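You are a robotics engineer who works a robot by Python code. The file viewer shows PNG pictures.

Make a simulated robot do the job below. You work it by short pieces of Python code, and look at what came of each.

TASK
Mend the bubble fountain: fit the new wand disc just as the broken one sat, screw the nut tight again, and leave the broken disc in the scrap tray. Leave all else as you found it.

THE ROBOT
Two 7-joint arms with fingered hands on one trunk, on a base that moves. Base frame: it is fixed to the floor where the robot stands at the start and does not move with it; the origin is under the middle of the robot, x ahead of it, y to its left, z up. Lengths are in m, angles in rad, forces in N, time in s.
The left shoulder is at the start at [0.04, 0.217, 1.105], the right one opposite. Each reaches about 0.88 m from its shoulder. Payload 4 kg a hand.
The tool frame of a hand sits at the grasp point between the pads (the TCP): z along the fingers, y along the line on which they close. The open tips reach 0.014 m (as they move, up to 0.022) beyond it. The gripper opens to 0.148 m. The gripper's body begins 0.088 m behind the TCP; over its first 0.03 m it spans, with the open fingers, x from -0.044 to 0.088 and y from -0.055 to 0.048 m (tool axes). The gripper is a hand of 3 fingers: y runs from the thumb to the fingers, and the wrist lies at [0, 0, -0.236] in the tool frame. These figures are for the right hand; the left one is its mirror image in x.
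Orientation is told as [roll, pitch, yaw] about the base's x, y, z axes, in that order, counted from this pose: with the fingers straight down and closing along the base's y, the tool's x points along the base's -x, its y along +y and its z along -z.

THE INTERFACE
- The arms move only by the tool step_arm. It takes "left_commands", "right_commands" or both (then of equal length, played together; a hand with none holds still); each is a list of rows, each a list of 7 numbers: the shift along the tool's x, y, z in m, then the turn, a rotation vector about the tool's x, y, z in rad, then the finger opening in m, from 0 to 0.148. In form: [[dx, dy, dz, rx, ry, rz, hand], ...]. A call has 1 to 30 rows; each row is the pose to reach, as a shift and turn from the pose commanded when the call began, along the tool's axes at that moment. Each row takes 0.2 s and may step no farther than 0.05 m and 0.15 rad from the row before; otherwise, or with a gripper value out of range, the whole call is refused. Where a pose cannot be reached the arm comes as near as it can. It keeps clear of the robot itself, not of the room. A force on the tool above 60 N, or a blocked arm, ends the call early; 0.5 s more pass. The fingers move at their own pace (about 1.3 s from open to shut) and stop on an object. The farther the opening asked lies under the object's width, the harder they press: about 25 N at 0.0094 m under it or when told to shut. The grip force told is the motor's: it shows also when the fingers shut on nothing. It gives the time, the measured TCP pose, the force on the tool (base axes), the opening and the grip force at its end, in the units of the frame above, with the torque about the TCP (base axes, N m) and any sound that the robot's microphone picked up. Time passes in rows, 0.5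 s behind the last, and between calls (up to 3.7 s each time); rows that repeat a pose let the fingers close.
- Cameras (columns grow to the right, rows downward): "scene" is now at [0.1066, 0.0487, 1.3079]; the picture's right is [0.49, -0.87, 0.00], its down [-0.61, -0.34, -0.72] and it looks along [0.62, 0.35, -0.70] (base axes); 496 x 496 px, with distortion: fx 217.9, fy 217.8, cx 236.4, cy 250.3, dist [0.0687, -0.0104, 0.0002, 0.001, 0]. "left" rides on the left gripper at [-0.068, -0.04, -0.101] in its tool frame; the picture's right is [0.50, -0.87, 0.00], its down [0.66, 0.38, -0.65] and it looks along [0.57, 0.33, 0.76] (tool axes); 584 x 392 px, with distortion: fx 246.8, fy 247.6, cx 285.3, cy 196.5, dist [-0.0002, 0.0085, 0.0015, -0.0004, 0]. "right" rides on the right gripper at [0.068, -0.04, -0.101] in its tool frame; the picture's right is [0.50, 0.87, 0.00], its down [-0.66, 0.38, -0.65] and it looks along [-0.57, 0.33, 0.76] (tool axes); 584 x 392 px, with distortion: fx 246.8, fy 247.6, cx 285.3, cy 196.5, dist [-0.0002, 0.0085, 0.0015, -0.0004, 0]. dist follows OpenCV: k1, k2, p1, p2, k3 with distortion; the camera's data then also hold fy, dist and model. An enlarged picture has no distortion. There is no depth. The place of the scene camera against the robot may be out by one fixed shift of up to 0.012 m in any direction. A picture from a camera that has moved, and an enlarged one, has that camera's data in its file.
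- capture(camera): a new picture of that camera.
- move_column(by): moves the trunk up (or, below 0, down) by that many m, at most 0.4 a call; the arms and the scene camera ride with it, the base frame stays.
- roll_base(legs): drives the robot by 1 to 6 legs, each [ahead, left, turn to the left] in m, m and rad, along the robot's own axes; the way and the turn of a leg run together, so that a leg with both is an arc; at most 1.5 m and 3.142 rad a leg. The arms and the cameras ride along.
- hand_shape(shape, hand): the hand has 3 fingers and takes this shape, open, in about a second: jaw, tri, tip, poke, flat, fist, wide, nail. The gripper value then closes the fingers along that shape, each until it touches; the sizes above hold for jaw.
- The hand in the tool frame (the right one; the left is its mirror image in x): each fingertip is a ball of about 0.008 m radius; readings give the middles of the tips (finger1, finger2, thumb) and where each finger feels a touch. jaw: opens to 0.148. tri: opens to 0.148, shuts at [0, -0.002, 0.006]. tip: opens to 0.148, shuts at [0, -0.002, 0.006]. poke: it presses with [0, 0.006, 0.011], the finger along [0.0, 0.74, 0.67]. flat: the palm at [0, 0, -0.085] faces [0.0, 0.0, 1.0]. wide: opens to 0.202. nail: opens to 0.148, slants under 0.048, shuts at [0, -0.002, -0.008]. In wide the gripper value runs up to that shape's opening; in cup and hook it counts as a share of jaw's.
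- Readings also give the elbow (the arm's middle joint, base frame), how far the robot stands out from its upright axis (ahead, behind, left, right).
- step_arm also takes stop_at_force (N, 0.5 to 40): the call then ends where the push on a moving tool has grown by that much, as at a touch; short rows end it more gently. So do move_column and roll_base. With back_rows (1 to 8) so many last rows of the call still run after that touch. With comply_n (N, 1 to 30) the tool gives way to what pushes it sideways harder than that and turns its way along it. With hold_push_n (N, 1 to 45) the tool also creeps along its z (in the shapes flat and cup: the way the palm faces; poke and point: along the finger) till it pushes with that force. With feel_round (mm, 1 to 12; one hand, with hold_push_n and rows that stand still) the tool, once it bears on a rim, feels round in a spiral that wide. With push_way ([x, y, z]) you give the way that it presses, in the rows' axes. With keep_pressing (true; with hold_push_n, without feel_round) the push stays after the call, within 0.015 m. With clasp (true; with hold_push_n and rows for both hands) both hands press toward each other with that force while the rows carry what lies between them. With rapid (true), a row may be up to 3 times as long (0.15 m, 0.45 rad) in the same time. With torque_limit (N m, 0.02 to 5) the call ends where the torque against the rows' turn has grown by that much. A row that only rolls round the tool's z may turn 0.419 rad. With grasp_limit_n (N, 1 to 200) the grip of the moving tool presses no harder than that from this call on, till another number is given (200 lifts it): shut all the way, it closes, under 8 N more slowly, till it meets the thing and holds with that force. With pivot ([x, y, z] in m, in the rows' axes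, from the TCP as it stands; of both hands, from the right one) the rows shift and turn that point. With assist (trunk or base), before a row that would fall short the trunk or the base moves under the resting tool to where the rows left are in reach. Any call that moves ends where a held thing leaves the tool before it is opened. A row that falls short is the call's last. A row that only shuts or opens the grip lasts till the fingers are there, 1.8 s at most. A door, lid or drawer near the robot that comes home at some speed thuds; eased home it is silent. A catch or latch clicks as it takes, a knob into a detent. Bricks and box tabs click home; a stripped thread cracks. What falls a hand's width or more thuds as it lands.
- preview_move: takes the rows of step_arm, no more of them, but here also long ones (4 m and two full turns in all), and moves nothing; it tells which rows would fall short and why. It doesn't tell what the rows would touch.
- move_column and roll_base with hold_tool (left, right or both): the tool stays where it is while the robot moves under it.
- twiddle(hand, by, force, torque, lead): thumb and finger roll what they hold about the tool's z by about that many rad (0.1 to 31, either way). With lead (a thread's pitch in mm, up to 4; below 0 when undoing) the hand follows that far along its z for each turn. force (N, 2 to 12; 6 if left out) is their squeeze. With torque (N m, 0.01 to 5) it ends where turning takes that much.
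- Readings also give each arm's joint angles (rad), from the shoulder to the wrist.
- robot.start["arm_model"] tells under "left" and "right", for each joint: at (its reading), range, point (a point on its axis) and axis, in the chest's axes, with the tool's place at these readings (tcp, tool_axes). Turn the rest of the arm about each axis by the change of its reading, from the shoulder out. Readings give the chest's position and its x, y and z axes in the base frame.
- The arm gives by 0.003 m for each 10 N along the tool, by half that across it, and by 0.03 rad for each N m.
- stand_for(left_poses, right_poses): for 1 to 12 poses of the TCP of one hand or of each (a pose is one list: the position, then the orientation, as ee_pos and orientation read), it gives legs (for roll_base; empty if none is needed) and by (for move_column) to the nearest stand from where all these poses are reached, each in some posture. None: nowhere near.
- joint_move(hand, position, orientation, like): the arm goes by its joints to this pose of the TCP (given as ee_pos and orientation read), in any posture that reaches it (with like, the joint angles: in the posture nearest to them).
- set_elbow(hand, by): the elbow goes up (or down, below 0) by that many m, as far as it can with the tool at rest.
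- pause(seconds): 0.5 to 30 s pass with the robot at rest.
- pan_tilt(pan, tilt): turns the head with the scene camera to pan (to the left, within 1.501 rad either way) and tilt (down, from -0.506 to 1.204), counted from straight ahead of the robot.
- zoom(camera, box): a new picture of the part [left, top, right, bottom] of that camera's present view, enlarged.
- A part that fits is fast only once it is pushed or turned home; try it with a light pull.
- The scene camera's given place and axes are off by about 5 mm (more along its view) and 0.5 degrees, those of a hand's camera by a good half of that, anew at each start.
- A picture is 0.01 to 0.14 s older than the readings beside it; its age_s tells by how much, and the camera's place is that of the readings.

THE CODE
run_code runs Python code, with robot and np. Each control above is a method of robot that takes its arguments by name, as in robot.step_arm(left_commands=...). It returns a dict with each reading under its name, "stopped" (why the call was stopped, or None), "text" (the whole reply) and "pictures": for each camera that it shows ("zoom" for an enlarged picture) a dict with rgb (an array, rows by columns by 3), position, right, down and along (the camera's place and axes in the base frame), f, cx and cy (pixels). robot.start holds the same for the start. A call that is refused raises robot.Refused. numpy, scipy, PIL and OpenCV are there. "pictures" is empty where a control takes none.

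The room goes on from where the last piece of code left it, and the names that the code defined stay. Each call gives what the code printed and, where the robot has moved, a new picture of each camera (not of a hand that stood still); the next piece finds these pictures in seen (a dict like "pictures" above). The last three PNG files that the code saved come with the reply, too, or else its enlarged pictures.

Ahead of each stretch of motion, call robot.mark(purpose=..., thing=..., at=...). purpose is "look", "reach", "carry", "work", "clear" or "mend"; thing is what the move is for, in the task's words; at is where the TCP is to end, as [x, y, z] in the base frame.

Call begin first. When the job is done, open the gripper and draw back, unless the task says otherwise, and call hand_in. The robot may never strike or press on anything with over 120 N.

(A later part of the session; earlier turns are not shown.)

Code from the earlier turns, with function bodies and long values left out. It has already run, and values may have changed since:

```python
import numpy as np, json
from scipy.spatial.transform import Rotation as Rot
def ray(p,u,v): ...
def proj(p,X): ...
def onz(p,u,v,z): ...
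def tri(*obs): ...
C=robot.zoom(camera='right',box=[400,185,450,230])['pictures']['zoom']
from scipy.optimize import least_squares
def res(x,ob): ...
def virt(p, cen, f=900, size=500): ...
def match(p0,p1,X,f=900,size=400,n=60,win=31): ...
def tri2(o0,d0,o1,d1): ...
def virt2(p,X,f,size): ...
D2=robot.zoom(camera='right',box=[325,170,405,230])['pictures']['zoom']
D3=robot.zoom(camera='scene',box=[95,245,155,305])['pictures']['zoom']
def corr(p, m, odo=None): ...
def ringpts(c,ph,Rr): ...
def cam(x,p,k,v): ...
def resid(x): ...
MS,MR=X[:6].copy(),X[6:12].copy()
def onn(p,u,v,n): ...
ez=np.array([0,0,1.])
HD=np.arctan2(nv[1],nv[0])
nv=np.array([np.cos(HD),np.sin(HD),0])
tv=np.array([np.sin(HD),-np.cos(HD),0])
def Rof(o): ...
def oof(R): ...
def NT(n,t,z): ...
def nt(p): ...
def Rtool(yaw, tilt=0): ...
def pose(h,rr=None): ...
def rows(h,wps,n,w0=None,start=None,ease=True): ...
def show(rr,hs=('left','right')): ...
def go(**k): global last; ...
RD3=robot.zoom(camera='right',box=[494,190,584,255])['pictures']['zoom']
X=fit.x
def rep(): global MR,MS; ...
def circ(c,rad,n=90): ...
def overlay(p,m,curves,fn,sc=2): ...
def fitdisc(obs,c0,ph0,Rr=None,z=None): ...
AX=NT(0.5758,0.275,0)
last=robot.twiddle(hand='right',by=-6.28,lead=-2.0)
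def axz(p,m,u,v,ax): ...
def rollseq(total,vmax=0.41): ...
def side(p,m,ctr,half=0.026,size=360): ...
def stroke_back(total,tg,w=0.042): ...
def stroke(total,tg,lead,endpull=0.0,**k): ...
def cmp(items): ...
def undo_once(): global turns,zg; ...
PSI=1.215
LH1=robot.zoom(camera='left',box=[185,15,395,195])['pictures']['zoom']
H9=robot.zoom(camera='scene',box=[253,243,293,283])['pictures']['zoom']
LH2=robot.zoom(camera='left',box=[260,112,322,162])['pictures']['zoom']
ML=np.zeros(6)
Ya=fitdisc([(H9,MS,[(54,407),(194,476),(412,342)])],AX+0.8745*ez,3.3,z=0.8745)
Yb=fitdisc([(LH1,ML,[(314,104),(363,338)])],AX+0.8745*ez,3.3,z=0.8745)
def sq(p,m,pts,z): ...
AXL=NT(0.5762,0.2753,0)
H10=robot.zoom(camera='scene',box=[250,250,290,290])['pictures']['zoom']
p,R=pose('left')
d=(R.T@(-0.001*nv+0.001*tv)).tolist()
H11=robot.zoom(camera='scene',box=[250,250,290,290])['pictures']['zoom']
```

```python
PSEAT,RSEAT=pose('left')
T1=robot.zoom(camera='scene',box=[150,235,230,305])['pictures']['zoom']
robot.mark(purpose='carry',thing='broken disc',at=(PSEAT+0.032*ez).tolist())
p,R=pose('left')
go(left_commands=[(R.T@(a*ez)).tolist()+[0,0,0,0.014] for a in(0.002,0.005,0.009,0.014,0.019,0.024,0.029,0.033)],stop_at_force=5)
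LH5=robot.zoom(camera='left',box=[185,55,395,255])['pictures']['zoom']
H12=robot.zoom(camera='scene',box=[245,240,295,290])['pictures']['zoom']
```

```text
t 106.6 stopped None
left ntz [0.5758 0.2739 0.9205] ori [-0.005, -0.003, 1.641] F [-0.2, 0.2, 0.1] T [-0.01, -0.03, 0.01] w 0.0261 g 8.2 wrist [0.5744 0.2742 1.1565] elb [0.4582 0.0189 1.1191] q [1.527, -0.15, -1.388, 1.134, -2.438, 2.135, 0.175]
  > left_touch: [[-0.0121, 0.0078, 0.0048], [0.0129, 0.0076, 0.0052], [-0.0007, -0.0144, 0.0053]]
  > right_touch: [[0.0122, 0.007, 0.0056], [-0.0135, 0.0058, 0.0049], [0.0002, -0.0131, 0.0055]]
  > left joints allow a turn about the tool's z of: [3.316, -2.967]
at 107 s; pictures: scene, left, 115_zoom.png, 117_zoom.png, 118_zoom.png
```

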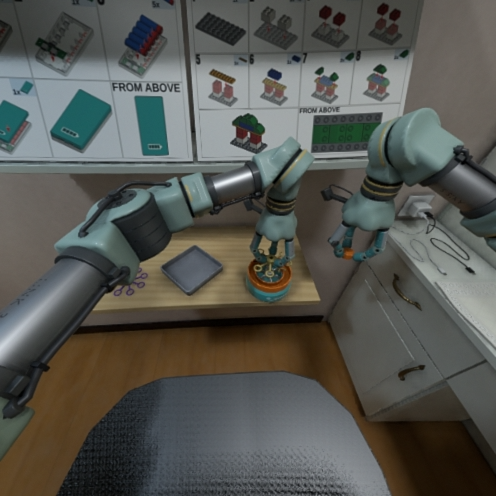

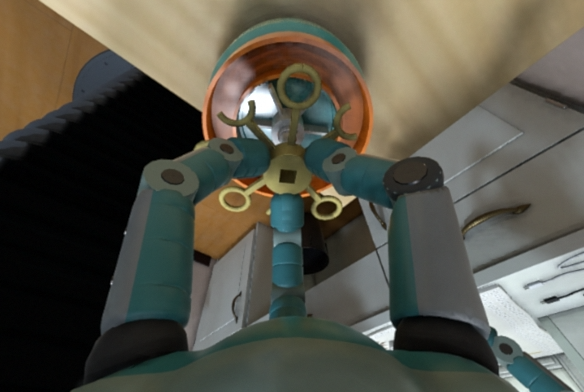

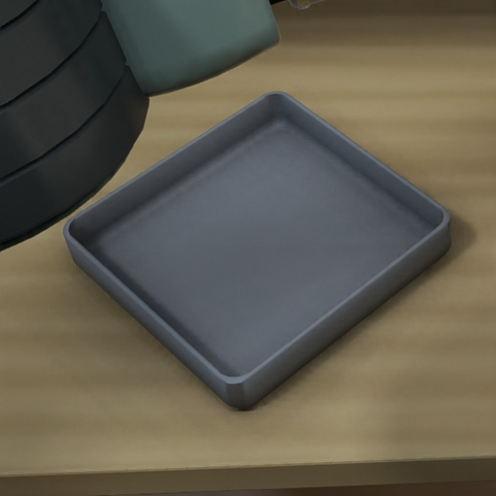

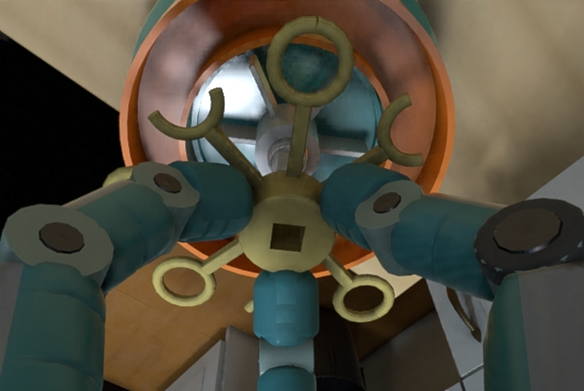

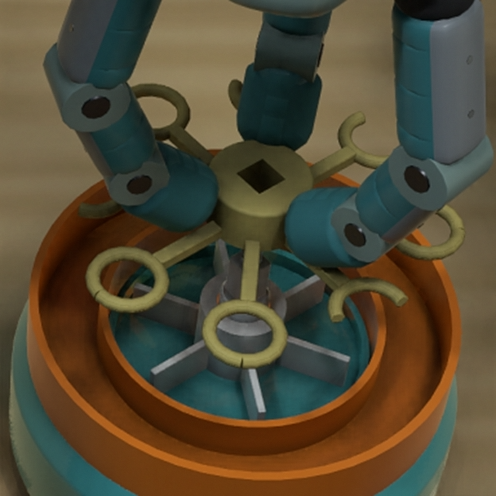

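```python
TC=np.array([nt(onz(corr(T1,MS),*q,0.826)) for q in[(64,228),(276,92),(449,216),(234,384)]]);print(TC,TC.mean(0),np.linalg.norm(TC-np.roll(TC,1,0),axis=1))
def check(h,rw,held=False):
    p0,Rs=pose(h)
    for q in rw:
        p=p0+Rs@np.array(q[:3]);R=Rs@Rot.from_rotvec(q[3:6]).as_matrix();w=nt(p-0.236*R[:,2])
        dd=np.hypot(max(0.645-w[0],0),max(1.117-w[2],0))
        s_=''
        if held:
            c=p+0.016*R[:,2];low=c[2]-0.056*np.sqrt(1-R[2,2]**2);s_='disc c %s low %.4f'%(nt(c),low)
        print(nt(p),'tilt %.2f'%np.arccos(-R[2,2]),'wrist clr %.3f'%dd,s_)
TH=0.18
Rt=Rtool(1.6,TH);cD=NT(0.636,0.048,0.8185)
pT=cD-0.016*Rt[:,2]
wps=[(NT(0.585,0.19,0.922),Rtool(1.35,0.1),0.014),(NT(0.618,0.075,0.885),Rtool(1.55,0.27),0.014),(NT(0.631,0.049,0.858),Rtool(1.6,0.26),0.014),(pT+0.004*ez,Rt,0.014)]
rl=rows('left',wps,14,w0=0.014);check('left',rl,True)
print(robot.preview_move(left_commands=rl)['text'])
```

```text
[[ 0.6428 -0.0461  0.826 ]
 [ 0.7356  0.0498  0.826 ]
 [ 0.6411  0.1432  0.826 ]
 [ 0.5464  0.0473  0.826 ]] [0.6415 0.0485 0.826 ] [0.1342 0.1335 0.1329 0.1348]
[0.5764 0.2621 0.921 ] tilt 0.02 wrist clr 0.073 disc c [0.5766 0.2621 0.905 ] low 0.9040
[0.5773 0.247  0.9215] tilt 0.03 wrist clr 0.076 disc c [0.5778 0.247  0.9055] low 0.9036
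[0.5787 0.229  0.9218] tilt 0.05 wrist clr 0.079 disc c [0.5796 0.229  0.9058] low 0.9028
[0.5813 0.2088 0.9219] tilt 0.08 wrist clr 0.082 disc c [0.5825 0.2088 0.906 ] low 0.9017
[0.5857 0.1873 0.922 ] tilt 0.10 wrist clr 0.084 disc c [0.5873 0.1873 0.9061] low 0.9003
[0.5912 0.1645 0.9198] tilt 0.14 wrist clr 0.087 disc c [0.5935 0.1645 0.9039] low 0.8961
[0.5974 0.141  0.9142] tilt 0.18 wrist clr 0.091 disc c [0.6003 0.141  0.8985] low 0.8883
[0.6038 0.1179 0.9061] tilt 0.23 wrist clr 0.094 disc c [0.6074 0.118  0.8905] low 0.8780
[0.6105 0.0965 0.8965] tilt 0.26 wrist clr 0.094 disc c [0.6145 0.0966 0.881 ] low 0.8668
[0.617  0.0777 0.8865] tilt 0.27 wrist clr 0.091 disc c [0.6213 0.0777 0.8711] low 0.8562
[0.6249 0.0597 0.8738] tilt 0.27 wrist clr 0.084 disc c [0.6291 0.0597 0.8584] low 0.8436
[0.6308 0.0492 0.8592] tilt 0.26 wrist clr 0.081 disc c [0.6349 0.0492 0.8437] low 0.8293
[0.6323 0.0481 0.8476] tilt 0.23 wrist clr 0.077 disc c [0.6359 0.0482 0.832 ] low 0.8193
[0.6331 0.048  0.8382] tilt 0.18 wrist clr 0.071 disc c [0.636  0.048  0.8225] low 0.8125
every row is in reach
left fingertips at the last pose, as now bent (base frame): [[0.58, 0.228, 0.832], [0.595, 0.198, 0.832], [0.614, 0.226, 0.837]]
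at 107 s; pictures: scene
```

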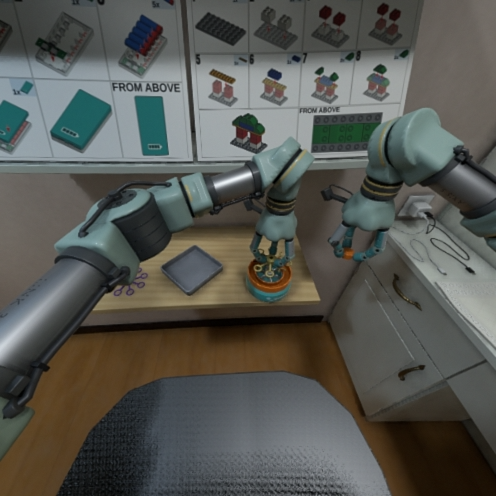

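```python
robot.mark(purpose='carry',thing='broken disc, into the scrap tray',at=pT.tolist())
go(left_commands=rl)
SH1=robot.zoom(camera='scene',box=[250,248,290,288])['pictures']['zoom']
p,R=pose('left')
go(left_commands=[(R.T@(-a*ez)).tolist()+[0,0,0,0.014] for a in(0.002,0.004,0.0055,0.007,0.0085)],stop_at_force=1.5)
T2=robot.zoom(camera='scene',box=[145,225,235,315])['pictures']['zoom']
```

```text
t 110.1 stopped None
left ntz [0.6326 0.0483 0.84  ] ori [-0.18, 0.009, 2.028] F [0.3, 0.2, 0.1] T [-0.02, -0.02, -0.02] w 0.027 g 7.8 wrist [0.5903 0.0475 1.0722] elb [ 0.4382 -0.1909  1.0647] q [1.381, 0.438, -1.431, 1.592, -2.506, 1.88, 0.562]
  > left_touch: [[-0.0105, 0.0056, 0.0043], [0.0119, 0.0078, 0.0047], [0.0, -0.0139, 0.0054]]
  > right_touch: [[0.0123, 0.0068, 0.0049], [-0.0137, 0.0056, 0.0046], [0.0007, -0.015, 0.0056]]
  > left joints allow a turn about the tool's z of: [3.84, -2.618]
t 111.6 stopped None
left ntz [0.6322 0.0488 0.8308] ori [-0.18, 0.009, 2.028] F [1.1, 0.4, 0.4] T [0.01, 0.01, 0.04] w 0.027 g 7.9 wrist [0.5899 0.0479 1.063 ] elb [ 0.4388 -0.1935  1.0582] q [1.365, 0.436, -1.435, 1.583, -2.513, 1.864, 0.565]
  > left_touch: [[-0.0109, 0.0076, 0.0051], [0.0116, 0.0086, 0.0053], [0.0003, -0.0135, 0.0054]]
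  > right_touch: [[0.0117, 0.0072, 0.0045], [-0.0139, 0.0074, 0.0048], [0.0001, -0.0152, 0.0052]]
  > left joints allow a turn about the tool's z of: [3.84, -2.618]
at 112 s; pictures: scene, left, 123_zoom.png, 125_zoom.png
```

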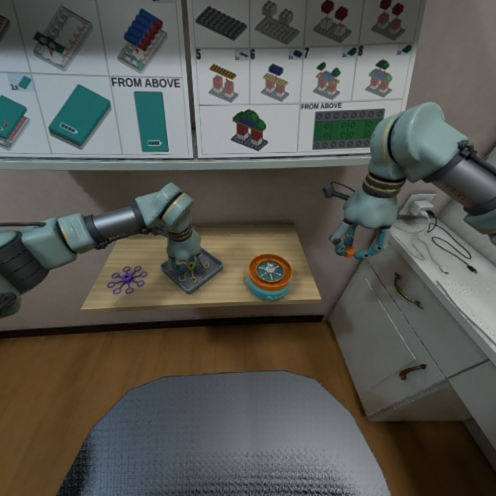

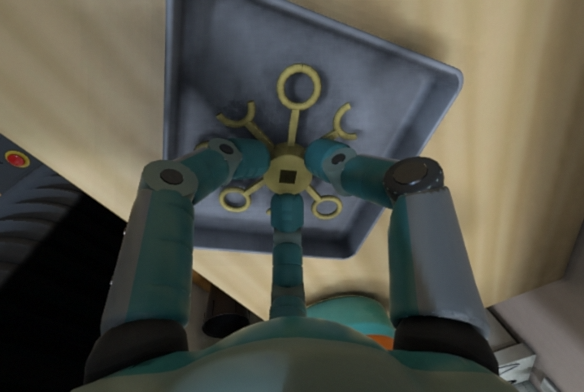

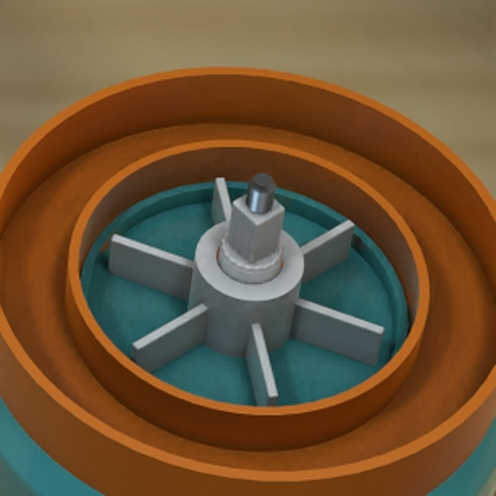

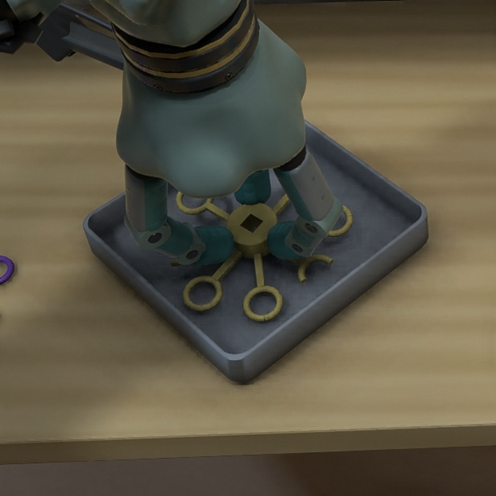

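```python
PD1=robot.zoom(camera='scene',box=[97,250,157,310])['pictures']['zoom']
p,R=pose('left')
PSP=np.radians(104.4)
preP=NT(0.609,-0.1385,0.842)
robot.mark(purpose='clear',thing='broken disc',at=NT(0.626,0.046,0.862).tolist())
go(left_commands=[[0,0,0,0,0,0,0.042]])
wps=[(NT(0.626,0.046,0.862),Rtool(1.62,0.26),0.042),(NT(0.606,-0.05,0.874),Rtool(1.72,0.2),0.042),(NT(0.605,-0.125,0.862),Rtool(1.8,0.15),0.042),(preP,Rtool(PSP,0.1),0.042)]
rl=rows('left',wps,12,w0=0.042);check('left',rl)
robot.mark(purpose='reach',thing='new wand disc',at=preP.tolist())
go(left_commands=rl)
LP1=robot.zoom(camera='left',box=[170,35,410,235])['pictures']['zoom']
T3=robot.zoom(camera='scene',box=[95,225,235,325])['pictures']['zoom']
```

```text
t 112.9 stopped None
left ntz [0.632  0.0488 0.8307] ori [-0.18, 0.009, 2.028] F [-0.3, -0.4, -1.3] T [-0.01, 0.02, 0.0] w 0.0431 g 0.0 wrist [0.5897 0.048  1.0629] elb [ 0.4388 -0.1935  1.0582] q [1.365, 0.436, -1.435, 1.583, -2.513, 1.864, 0.565]
  > left_mean force: [-0.26, 0.06, 0.11]
  > right_mean force: [0.04, 0.06, -0.03]
  > right_touch: [[0.0124, 0.0067, 0.0053], [-0.0139, 0.0073, 0.0049], [0.0001, -0.0147, 0.0053]]
  > left joints allow a turn about the tool's z of: [3.84, -2.618]
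[0.6297 0.0484 0.8432] tilt 0.22 wrist clr 0.079 
[0.627  0.0471 0.8573] tilt 0.25 wrist clr 0.083 
[0.6249 0.0431 0.8647] tilt 0.26 wrist clr 0.084 
[0.6203 0.0268 0.8694] tilt 0.25 wrist clr 0.085 
[ 0.6136 -0.0008  0.8725] tilt 0.23 wrist clr 0.087 
[ 0.6078 -0.0325  0.8739] tilt 0.21 wrist clr 0.088 
[ 0.6056 -0.0597  0.8737] tilt 0.19 wrist clr 0.086 
[ 0.6048 -0.0864  0.8712] tilt 0.18 wrist clr 0.084 
[ 0.6047 -0.1094  0.867 ] tilt 0.17 wrist clr 0.081 
[ 0.605  -0.1248  0.8621] tilt 0.15 wrist clr 0.078 
[ 0.6068 -0.1335  0.8526] tilt 0.13 wrist clr 0.074 
[ 0.609  -0.1385  0.842 ] tilt 0.10 wrist clr 0.072 
t 116.6 stopped None
left ntz [ 0.6112 -0.1395  0.842 ] ori [-0.096, 0.018, 2.245] F [0.0, -0.1, -0.1] T [0.03, 0.04, 0.03] w 0.0424 g 0.1 wrist [ 0.5882 -0.1381  1.0769] elb [ 0.3673 -0.3125  1.0773] q [1.367, 0.829, -1.396, 1.635, -2.375, 1.859, 0.449]
  > right_touch: [[0.0119, 0.008, 0.0039], [-0.0137, 0.0063, 0.0048], [0.0002, -0.0143, 0.0055]]
  > left joints allow a turn about the tool's z of: [3.665, -2.793]
at 117 s; pictures: scene, left, 127_zoom.png, 130_zoom.png, 131_zoom.png
```

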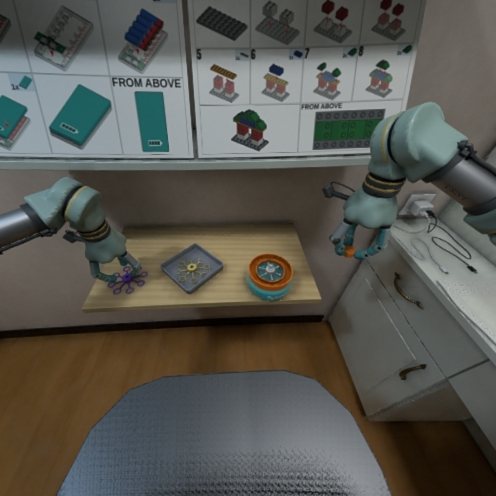

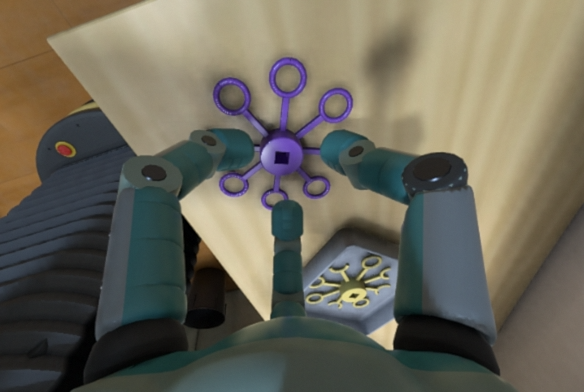

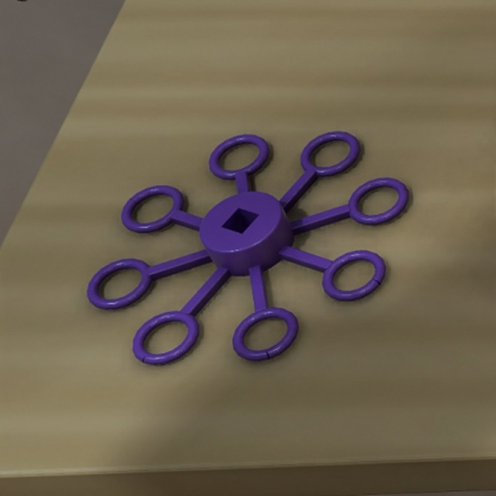

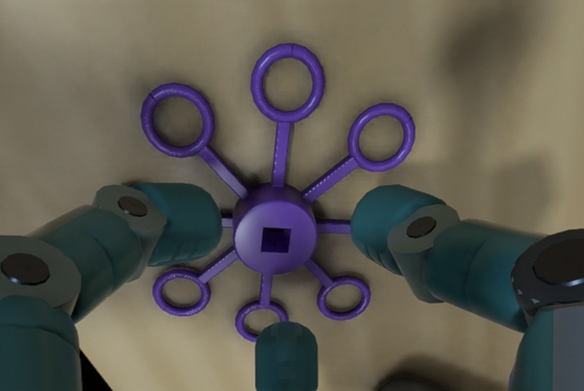

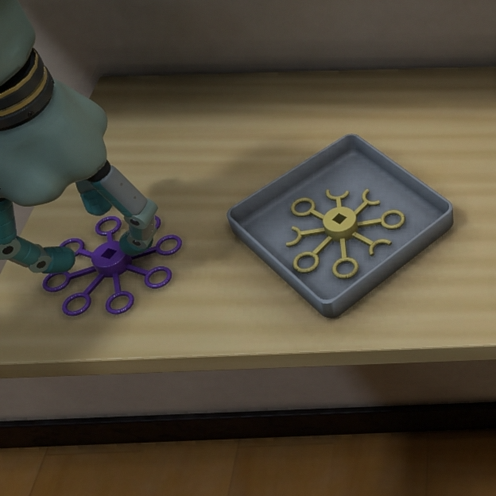

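```python
def fitdisc6(p,m,L,hole,c0,R0_,ph0,hh=0.012):
    # full pose of the disc from ring centres and hole corners
    def pts(x):
        Rd=Rot.from_rotvec([x[4],x[5],0]).as_matrix()
        rg=(ringpts([0,0,0],x[3],X[23])@Rd.T)+x[:3]
        a=x[3]+np.arange(4)*np.pi/2
        hc=np.stack([0.0091/np.sqrt(2)*np.cos(a),0.0091/np.sqrt(2)*np.sin(a),np.full(4,hh)],1)@Rd.T+x[:3]
        return rg,hc
    def rs(x):
        out=[];rg,hc=pts(x)
        for P_,LL,pp in((rg,L,p),(hc,hole[1],hole[0])):
            uv=proj(corr(pp,m),P_)
            for q in LL:
                d=uv-q;out+=list(d[np.argmin((d**2).sum(1))]/pp['f']*1000)
        return out
    f=least_squares(rs,np.r_[c0,ph0,0,0]);print('res',np.round(f.fun,1));return f.x
xa=fitdisc6(LH5,ML,[(309,61),(183,281),(363,299)],(LH5,[(272,223),(305,226),(302,251),(269,248)]),NT(0.5758,0.2739,0.905),None,0.2033)
pa=NT(0.5758,0.2739,0.9205);Ra=Rof([-0.005,-0.003,1.641])
print('yellow in tool',Ra.T@(xa[:3]-pa),xa[3:])
LP2=robot.zoom(camera='left',box=[250,130,314,180])['pictures']['zoom']
xb=fitdisc6(LP1,ML,[(288,83),(177,120),(381,137),(181,292),(344,298)],(LP1,[(263,227),(291,229),(289,253),(261,251)]),NT(0.611,-0.1385,0.805),None,0.81)
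print(nt(xb[:3]),xb[3:])
Ps=fitdisc([(PD1,MS,[(241,157),(331,154),(379,201),(354,275),(265,334),(166,338),(119,283),(154,208)])],NT(0.611,-0.1385,0.805),0.81,z=0.8052)
```

```text
res [ 1.4  0.6 -0.1  1.2  1.8 -1.4  0.8 -1.5 -0.1 -0.7 -3.8  1.  -0.1  0.8]
yellow in tool [0.0029 0.0003 0.0213] [ 0.209   0.0008 -0.0021]
res [-0.1  0.2  0.2  1.1  2.3  0.6  0.2  1.5 -0.3 -0.8 -0.1 -0.7  0.7 -1.9
 -2.1 -0.9 -1.   0.8]
[ 0.6116 -0.1349  0.7977] [0.8241 0.0078 0.008 ]
disc [ 0.6111 -0.1377  0.8052] phase 0.8088 res [-0.5 -0.5  0.3 -0.3  0.2  0.1  0.3  0.5  0.2  0.2 -0.4 -0.2  0.4  0.1
 -0.5 -0. ]
at 117 s; pictures: 133_zoom.png
```

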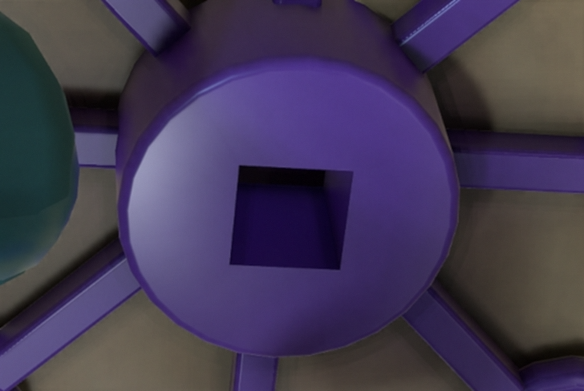

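```python
PP=NT(0.6103,-0.1377,0)
robot.mark(purpose='reach',thing='new wand disc',at=(PP+0.82*ez).tolist())
rl=rows('left',[(PP+0.8255*ez,Rtool(PSP),0.038)],4);check('left',rl)
go(left_commands=rl)
p,R=pose('left');d=R.T@(PP-p*[1,1,0])*0.7
go(left_commands=[[d[0],d[1],a,0,0,0,0.038] for a in np.arange(1,11)*0.001],stop_at_force=2)
LP3=robot.zoom(camera='left',box=[185,55,395,255])['pictures']['zoom']
```

```text
[ 0.611  -0.1392  0.8387] tilt 0.08 wrist clr 0.068 
[ 0.6107 -0.1386  0.8337] tilt 0.05 wrist clr 0.066 
[ 0.6105 -0.1381  0.8288] tilt 0.02 wrist clr 0.065 
[ 0.6103 -0.1377  0.8255] tilt 0.00 wrist clr 0.065 
t 118.0 stopped None
left ntz [ 0.6074 -0.1347  0.8259] ori [0.004, 0.003, 2.252] F [-0.3, -0.4, -0.7] T [0.01, 0.0, 0.03] w 0.0375 g 0.0 wrist [ 0.6081 -0.1356  1.0619] elb [ 0.3754 -0.2987  1.0712] q [1.365, 0.778, -1.426, 1.52, -2.323, 1.895, 0.375]
  > right_touch: [[0.012, 0.0063, 0.0055], [-0.0142, 0.0056, 0.0041], [-0.0004, -0.0147, 0.0048]]
  > left joints allow a turn about the tool's z of: [3.491, -2.967]
t 120.5 stopped stopped in row 10 (left hand): the force on the tool changed by as much as was asked; the commanded pose now lies on the row's line, as far along as the tool got
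left ntz [ 0.6105 -0.137   0.8193] ori [0.002, 0.003, 2.252] F [-0.6, 0.0, 0.3] T [-0.04, -0.06, 0.0] w 0.0375 g 0.0 wrist [ 0.6108 -0.1378  1.0553] elb [ 0.3752 -0.3011  1.0699] q [1.354, 0.777, -1.426, 1.504, -2.325, 1.88, 0.37]
  > left_touch: [-, [0.0212, 0.0157, 0.0147], [-0.0028, -0.0284, 0.0152]]
  > right_touch: [[0.0119, 0.0072, 0.0051], [-0.0147, 0.0069, 0.0051], [0.0006, -0.0148, 0.0047]]
  > left joints allow a turn about the tool's z of: [3.491, -2.967]
  > stopped in row 10 (left hand): the force on the tool changed by as much as was asked; the commanded pose now lies on the row's line, as far along as the tool got
at 121 s; pictures: scene, left, 136_zoom.png
```

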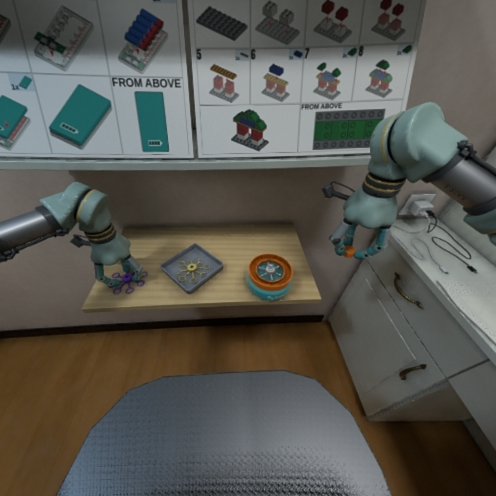

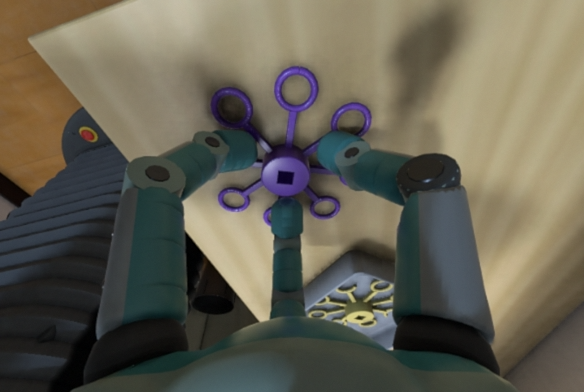

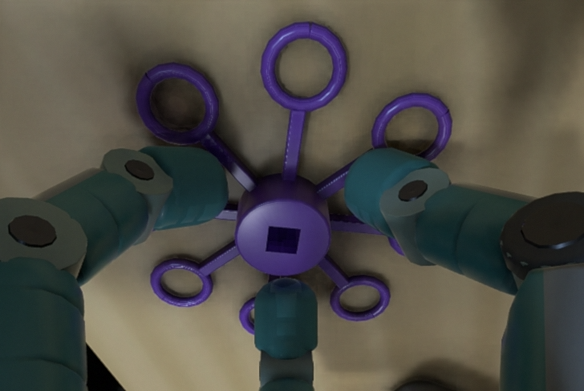

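```python
robot.mark(purpose='reach',thing='new wand disc',at=(PP+0.8185*ez).tolist())
go(left_commands=[[0,0,0.001,0,0,0,0.014]],grasp_limit_n=10)
print(last['left_fingertips'])
LP4=robot.zoom(camera='left',box=[185,55,395,255])['pictures']['zoom']
SH2=robot.zoom(camera='scene',box=[258,256,282,280])['pictures']['zoom']
```

```text
t 121.4 stopped None
left ntz [ 0.6109 -0.1376  0.8174] ori [0.004, 0.003, 2.252] F [0.0, -0.5, -0.5] T [0.06, -0.02, -0.02] w 0.0275 g 10.0 wrist [ 0.6116 -0.1385  1.0534] elb [ 0.3775 -0.2991  1.0677] q [1.351, 0.778, -1.426, 1.508, -2.325, 1.878, 0.372]
  > left_touch: [[-0.013, 0.0067, 0.0073], [0.0115, 0.0059, 0.0052], [-0.0004, -0.0144, 0.0075]]
  > right_touch: [[0.012, 0.0064, 0.0047], [-0.0139, 0.0069, 0.0051], [-0.0001, -0.0133, 0.0051]]
  > left joints allow a turn about the tool's z of: [3.491, -2.967]
[[-0.0165, 0.0105, 0.0047], [0.0167, 0.0087, 0.006], [-0.0005, -0.019, 0.005]]
at 121 s; pictures: scene, left, 139_zoom.png, 140_zoom.png
```

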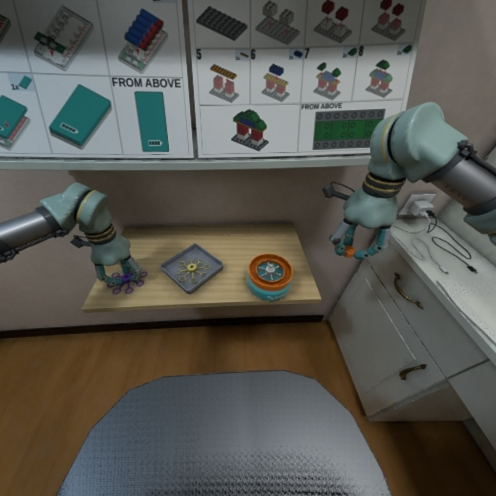

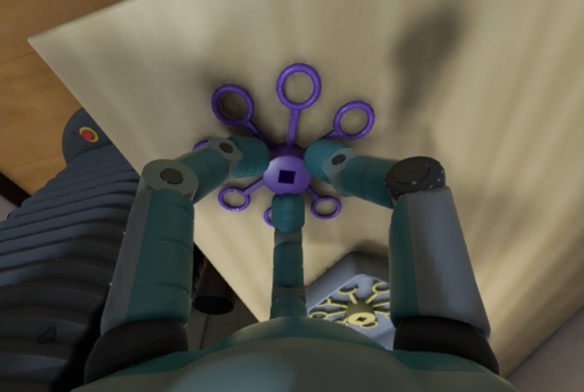

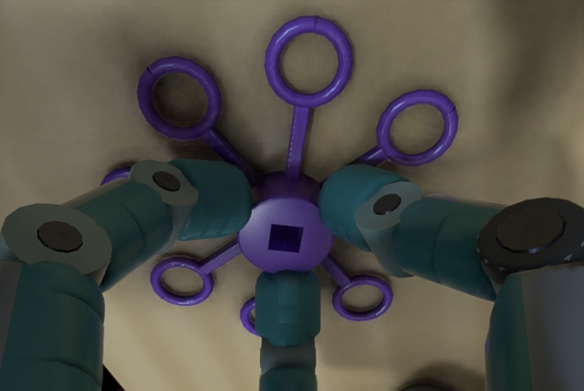

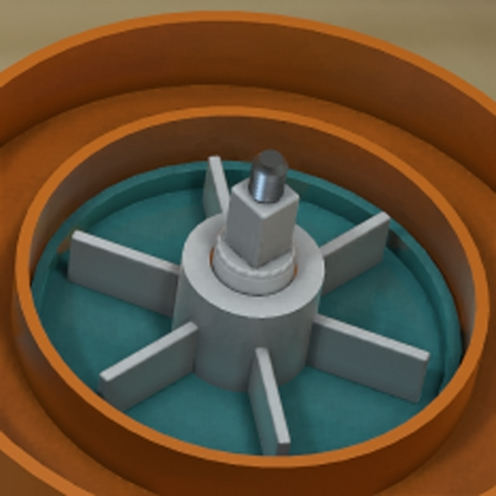

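```python
print('stud',nt(onz(corr(SH2,MS),269,160,0.8936)),nt(onz(corr(SH1,MS),262,180,0.8936)),nt(onz(corr(H9,MS),218,260,0.8936)),nt(onz(corr(H10,MS),254,177,0.8936)),nt(onz(corr(H11,MS),254,177,0.8936)))
sq(SH2,MS,[(229,191),(270,176),(299,197),(263,218)],0.885)
print('seat',nt(PSEAT),oof(RSEAT))
AXI=NT(0.5754,0.275,0);RI=Rtool(1.641-HD)
above=AXI+0.916*ez
wps=[(NT(0.598,-0.137,0.829),Rtool(PSP,0.01),0.014),(NT(0.574,-0.112,0.868),Rtool(1.76,0.02),0.014),(NT(0.563,0.05,0.92),Rtool(1.5),0.014),(NT(0.573,0.235,0.926),Rtool(1.25),0.014),(above,RI,0.014)]
rl=rows('left',wps,20,w0=0.014);check('left',rl,True)
robot.mark(purpose='carry',thing='new wand disc',at=above.tolist())
go(left_commands=rl)
LP5=robot.zoom(camera='left',box=[185,55,395,255])['pictures']['zoom']
H13=robot.zoom(camera='scene',box=[245,240,295,290])['pictures']['zoom']
```

```text
stud [0.5765 0.2747 0.8936] [0.5768 0.2749 0.8936] [0.5772 0.275  0.8936] [0.5766 0.2748 0.8936] [0.5765 0.2749 0.8936]
centre [0.5763 0.275  0.885 ] corner angle (base) 0.2027 side [0.0078 0.0079 0.0063 0.008 ]
seat [0.575  0.2756 0.8887] [-0.007 -0.005  1.641]
[ 0.6002 -0.1374  0.8267] tilt 0.01 wrist clr 0.072 disc c [ 0.6003 -0.1374  0.8107] low 0.8103
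[ 0.5902 -0.1332  0.8393] tilt 0.01 wrist clr 0.072 disc c [ 0.5904 -0.1332  0.8233] low 0.8225
[ 0.581  -0.1237  0.855 ] tilt 0.02 wrist clr 0.073 disc c [ 0.5813 -0.1237  0.839 ] low 0.8380
[ 0.5736 -0.1112  0.8687] tilt 0.02 wrist clr 0.077 disc c [ 0.5739 -0.1112  0.8527] low 0.8515
[ 0.5682 -0.0957  0.8792] tilt 0.02 wrist clr 0.081 disc c [ 0.5685 -0.0957  0.8632] low 0.8622
[ 0.5645 -0.0748  0.8898] tilt 0.02 wrist clr 0.084 disc c [ 0.5648 -0.0748  0.8738] low 0.8729
[ 0.5626 -0.0492  0.8998] tilt 0.01 wrist clr 0.085 disc c [ 0.5628 -0.0492  0.8838] low 0.8831
[ 0.5621 -0.02    0.9085] tilt 0.01 wrist clr 0.085 disc c [ 0.5622 -0.02    0.8925] low 0.8921
[0.5624 0.0109 0.9152] tilt 0.00 wrist clr 0.083 disc c [0.5625 0.0109 0.8992] low 0.8991
[0.5629 0.0414 0.9194] tilt 0.00 wrist clr 0.082 disc c [0.5629 0.0414 0.9034] low 0.9034
[0.5633 0.0704 0.9211] tilt 0.00 wrist clr 0.082 disc c [0.5633 0.0704 0.9051] low 0.9051
[0.5643 0.0992 0.9226] tilt 0.00 wrist clr 0.081 disc c [0.5643 0.0992 0.9066] low 0.9066
[0.5658 0.1275 0.9237] tilt 0.00 wrist clr 0.079 disc c [0.5658 0.1275 0.9077] low 0.9077
[0.5676 0.1548 0.9246] tilt 0.00 wrist clr 0.077 disc c [0.5676 0.1548 0.9086] low 0.9086
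[0.5694 0.1806 0.9253] tilt 0.00 wrist clr 0.076 disc c [0.5694 0.1806 0.9093] low 0.9093
[0.5711 0.2045 0.9257] tilt 0.00 wrist clr 0.074 disc c [0.5711 0.2045 0.9097] low 0.9097
[0.5725 0.226  0.926 ] tilt 0.00 wrist clr 0.073 disc c [0.5725 0.226  0.91  ] low 0.9100
[0.5736 0.245  0.925 ] tilt 0.00 wrist clr 0.071 disc c [0.5736 0.245  0.909 ] low 0.9090
[0.5746 0.2615 0.9204] tilt 0.00 wrist clr 0.070 disc c [0.5746 0.2615 0.9044] low 0.9044
[0.5754 0.275  0.916 ] tilt 0.00 wrist clr 0.070 disc c [0.5754 0.275  0.9   ] low 0.9000
t 126.7 stopped None
left ntz [0.5732 0.2744 0.9163] ori [-0.001, -0.002, 1.638] F [0.2, 0.1, -0.3] T [0.02, 0.01, 0.04] w 0.0274 g 9.8 wrist [0.5728 0.2748 1.1523] elb [0.4598 0.012  1.136 ] q [1.616, -0.138, -1.508, 1.145, -2.225, 2.007, 0.258]
  > left_touch: [[-0.0136, 0.007, 0.0059], [0.0115, 0.0071, 0.0048], [-0.0012, -0.014, 0.0049]]
  > right_touch: [[0.0122, 0.0068, 0.006], [-0.0143, 0.0063, 0.005], [0.0003, -0.0143, 0.0045]]
  > left joints allow a turn about the tool's z of: [3.316, -2.967]
at 127 s; pictures: scene, left, 143_zoom.png, 144_zoom.png
```

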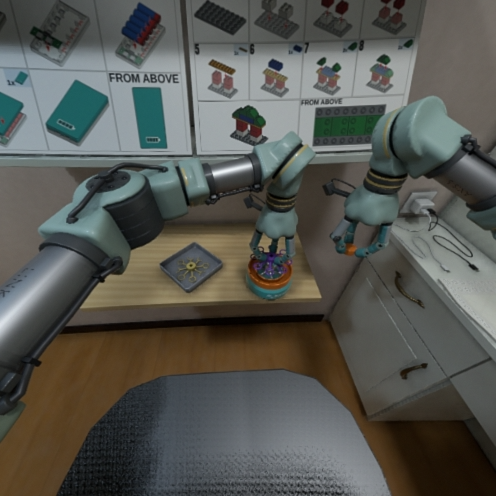

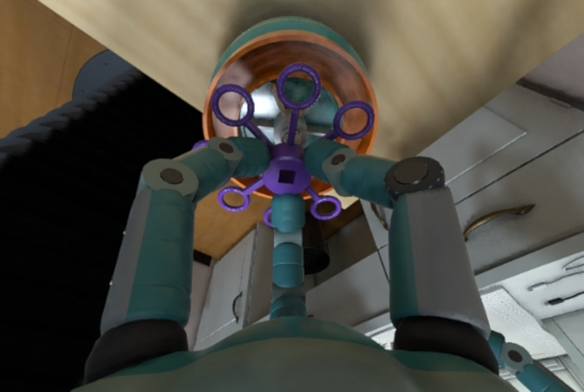

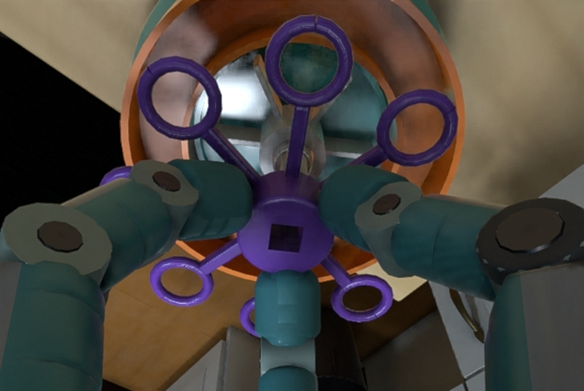

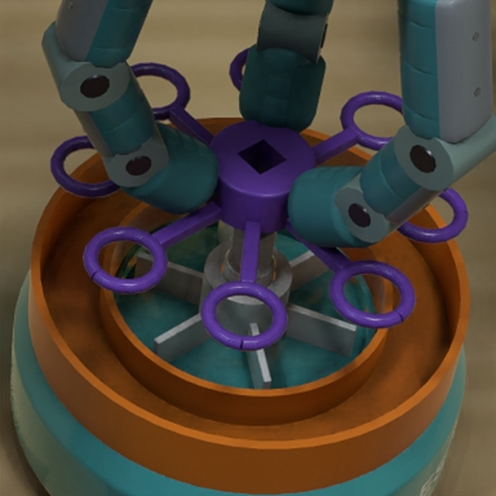

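```python
p,R=pose('left');AXI=NT(0.5752,0.2753,0)
robot.mark(purpose='carry',thing='new wand disc, onto the shaft',at=(AXI+0.8887*ez).tolist())
d=AXI-p*[1,1,0]
rl=[(R.T@(d*min(1,(i+1)/2)-a*ez)).tolist()+[0,0,0,0.014] for i,a in enumerate((0.001,0.003,0.005,0.007,0.009,0.011))]
go(left_commands=rl,stop_at_force=2)
LP6=robot.zoom(camera='left',box=[185,55,395,255])['pictures']['zoom']
H14=robot.zoom(camera='scene',box=[245,240,295,290])['pictures']['zoom']
```

```text
t 128.3 stopped None
left ntz [0.5755 0.2766 0.9055] ori [-0.001, -0.002, 1.64] F [0.8, 0.9, -0.1] T [0.04, -0.01, 0.0] w 0.0274 g 9.1 wrist [0.5752 0.2769 1.1415] elb [0.4612 0.0182 1.1267] q [1.597, -0.141, -1.517, 1.133, -2.232, 1.988, 0.26]
  > left_touch: [[-0.0122, 0.0069, 0.0057], [0.0118, 0.0066, 0.005], [-0.0008, -0.0135, 0.0052]]
  > right_touch: [[0.0122, 0.0066, 0.0052], [-0.0148, 0.006, 0.0044], [0.0003, -0.0146, 0.0045]]
  > left joints allow a turn about the tool's z of: [3.316, -2.967]
at 128 s; pictures: scene, left, 147_zoom.png, 148_zoom.png
```

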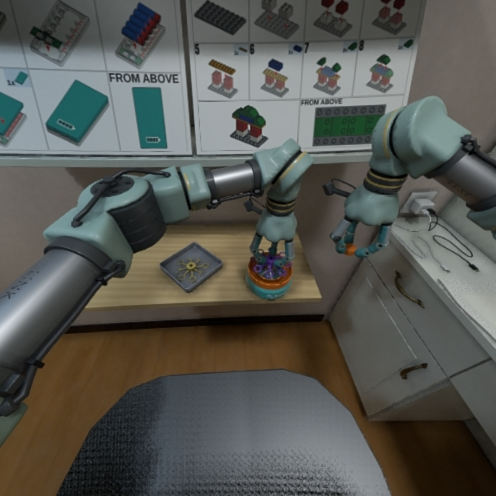

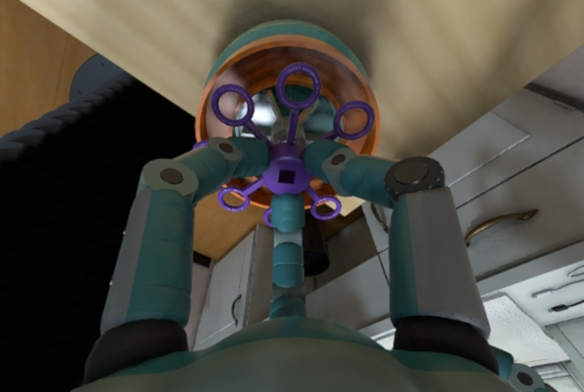

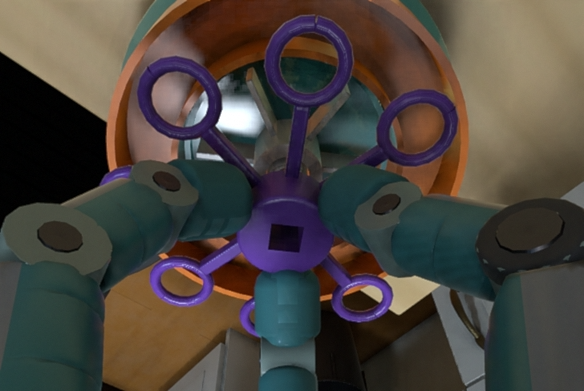

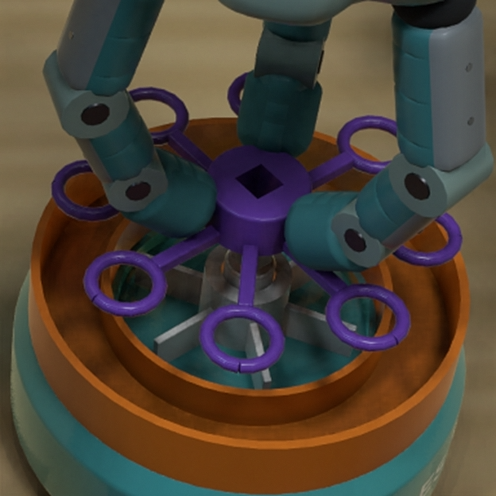

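```python
p,R=pose('left')
d=(AXI-p*[1,1,0])*0.7
rl=[(R.T@(d-a*ez)).tolist()+[0,0,0,0.014] for a in(0.001,0.002,0.003,0.004,0.005,0.0065,0.0085,0.011,0.0135,0.0155,0.017,0.018,0.019,0.02)]
go(left_commands=rl,stop_at_force=3)
LP7=robot.zoom(camera='left',box=[185,95,395,255])['pictures']['zoom']
H15=robot.zoom(camera='scene',box=[245,243,295,293])['pictures']['zoom']
```

```text
t 130.3 stopped stopped in row 7 (left hand): the force on the tool changed by as much as was asked; the commanded pose now lies on the row's line, as far along as the tool got
left ntz [0.5767 0.2759 0.9003] ori [-0.001, -0.002, 1.64] F [-0.4, -0.4, 1.5] T [-0.06, 0.03, 0.03] w 0.0269 g 10.0 wrist [0.5763 0.2763 1.1363] elb [0.4597 0.0174 1.1269] q [1.59, -0.141, -1.52, 1.127, -2.232, 1.981, 0.258]
  > left_touch: [[-0.0125, 0.0066, 0.0075], [0.0131, 0.007, 0.0058], [-0.0003, -0.015, 0.006]]
  > right_touch: [[0.0121, 0.0074, 0.0048], [-0.0142, 0.0061, 0.005], [-0.0009, -0.0155, 0.0058]]
  > left joints allow a turn about the tool's z of: [3.316, -2.967]
  > stopped in row 7 (left hand): the force on the tool changed by as much as was asked; the commanded pose now lies on the row's line, as far along as the tool got
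at 130 s; pictures: scene, left, 151_zoom.png, 152_zoom.png
```

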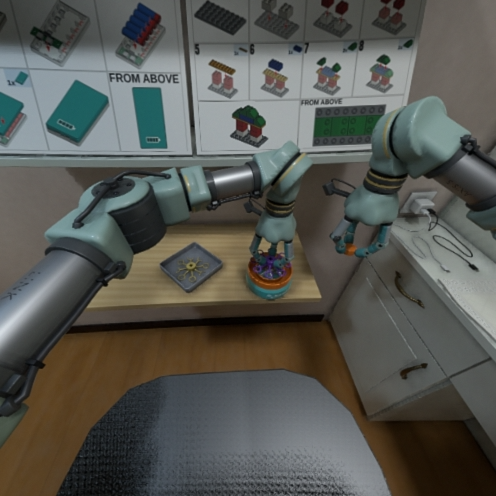

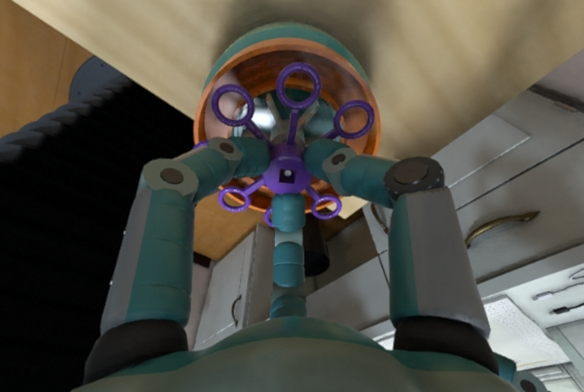

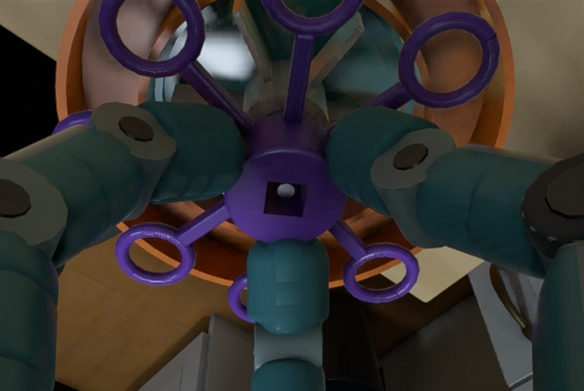

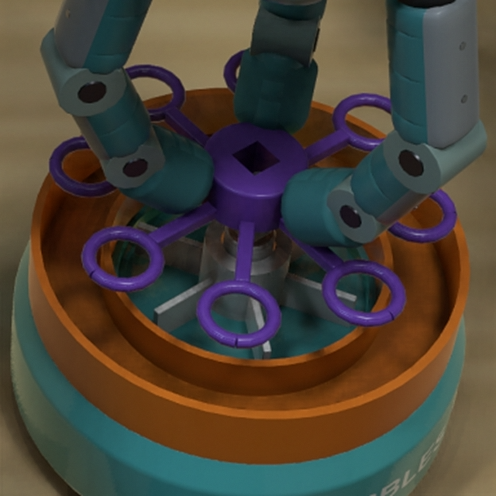

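```python
LP8=robot.zoom(camera='left',box=[256,152,318,202])['pictures']['zoom']
```

```text
at 130 s; pictures: 154_zoom.png
```

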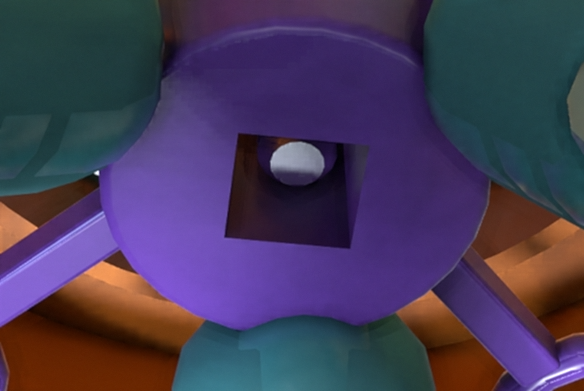

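```python
p,R=pose('left');zt=p[2]-0.0093
ch,_=sq(LP8,ML,[(239,133),(370,145),(350,249),(225,237)],zt)
for dz in(0.0035,0.0043,0.005):
    st=onz(LP8,297,163,zt-dz);print(dz,'stud-hole n,t',nt(st-ch)[:2])
```

```text
centre [0.5765 0.2765 0.891 ] corner angle (base) 0.2092 side [0.0091 0.0092 0.0092 0.0091]
0.0035 stud-hole n,t [0.0001 0.    ]
0.0043 stud-hole n,t [-0.0003  0.0004]
0.005 stud-hole n,t [-0.0007  0.0007]
at 130 s; pictures: none, as the robot has not moved
```

```python
p,R=pose('left');dv=R.T@(-0.85*nv+0.5*tv)
robot.mark(purpose='carry',thing='new wand disc, onto the shaft',at=(AXI+0.8887*ez).tolist())
rl=[(dv*a).tolist()+[0,0,0,0.014] for a in(0.0003,0.0006,0.0009,0.0012,0.0013,0.0013,0.0013,0.0013,0.0013,0.0013)]
go(left_commands=rl,hold_push_n=3)
LP9=robot.zoom(camera='left',box=[185,95,395,255])['pictures']['zoom']
H16=robot.zoom(camera='scene',box=[245,243,295,293])['pictures']['zoom']
```

```text
t 132.8 stopped None
left ntz [0.5755 0.2752 0.8954] ori [-0.001, -0.002, 1.64] F [0.0, 0.2, -1.0] T [0.02, 0.0, 0.01] w 0.027 g 10.3 wrist [0.5751 0.2756 1.1314] elb [0.4605 0.0168 1.1206] q [1.578, -0.143, -1.524, 1.136, -2.238, 1.97, 0.272]
  > left_mean force: [0.05, -0.17, 0.1]
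  > left_touch: [[-0.0133, 0.0074, 0.007], [0.012, 0.0072, 0.0061], [-0.0009, -0.0145, 0.0066]]
  > right_mean force: [-0.09, 0.09, 0.0]
  > right_touch: [[0.0123, 0.006, 0.0054], [-0.0129, 0.0077, 0.0051], [-0.0002, -0.0156, 0.0047]]
  > left joints allow a turn about the tool's z of: [3.316, -2.967]
at 133 s; pictures: scene, left, 156_zoom.png, 157_zoom.png
```

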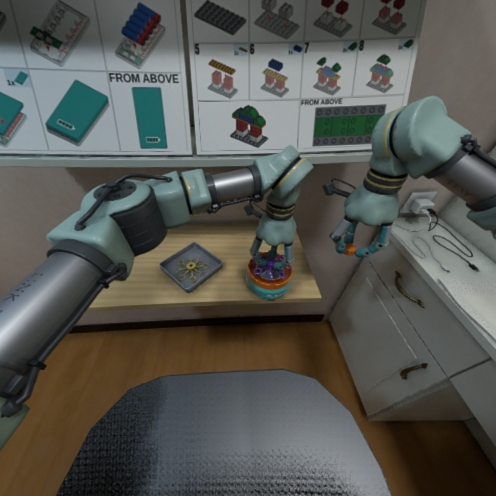

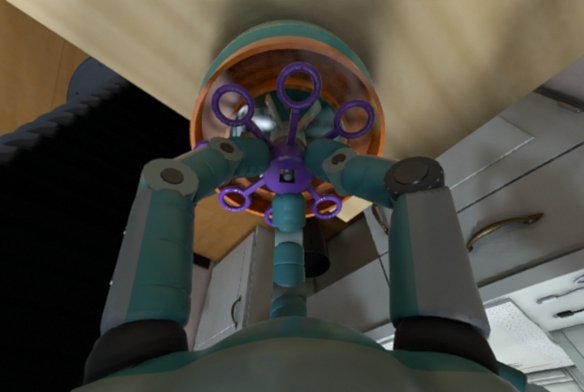

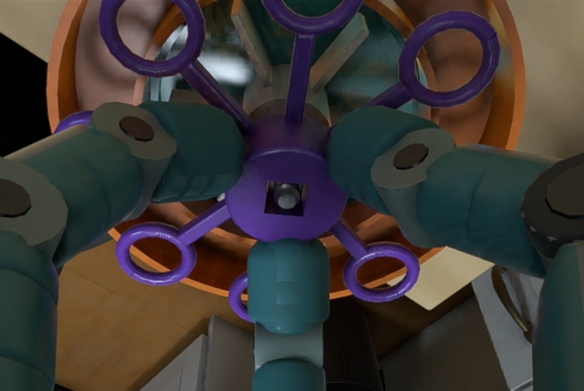

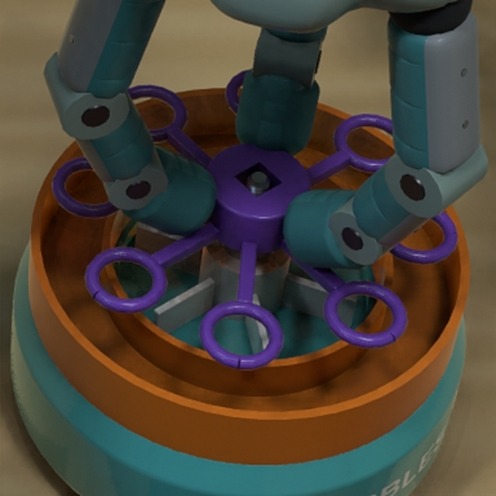

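```python
go(left_commands=[[0,0,a,0,0,0,0.014] for a in(0.0015,0.0035,0.005,0.006,0.007,0.008,0.009,0.01,0.011)],stop_at_force=3)
LP10=robot.zoom(camera='left',box=[185,95,395,255])['pictures']['zoom']
H17=robot.zoom(camera='scene',box=[250,248,290,288])['pictures']['zoom']
```

```text
t 134.8 stopped stopped in row 7 (left hand): the force on the tool changed by as much as was asked; the commanded pose now lies on the row's line, as far along as the tool got
left ntz [0.5747 0.2761 0.8877] ori [-0.001, -0.002, 1.64] F [-0.2, -1.3, 1.7] T [-0.03, -0.01, -0.01] w 0.0269 g 10.4 wrist [0.5743 0.2764 1.1237] elb [0.4596 0.0184 1.1175] q [1.566, -0.141, -1.529, 1.134, -2.239, 1.96, 0.276]
  > left_touch: [[-0.0129, 0.0057, 0.0078], [0.0127, 0.0067, 0.006], [-0.0013, -0.0153, 0.0059]]
  > right_touch: [[0.0116, 0.0061, 0.0055], [-0.0126, 0.0073, 0.005], [0.0, -0.0142, 0.004]]
  > left joints allow a turn about the tool's z of: [3.316, -2.967]
  > stopped in row 7 (left hand): the force on the tool changed by as much as was asked; the commanded pose now lies on the row's line, as far along as the tool got
at 135 s; pictures: scene, left, 160_zoom.png, 161_zoom.png
```

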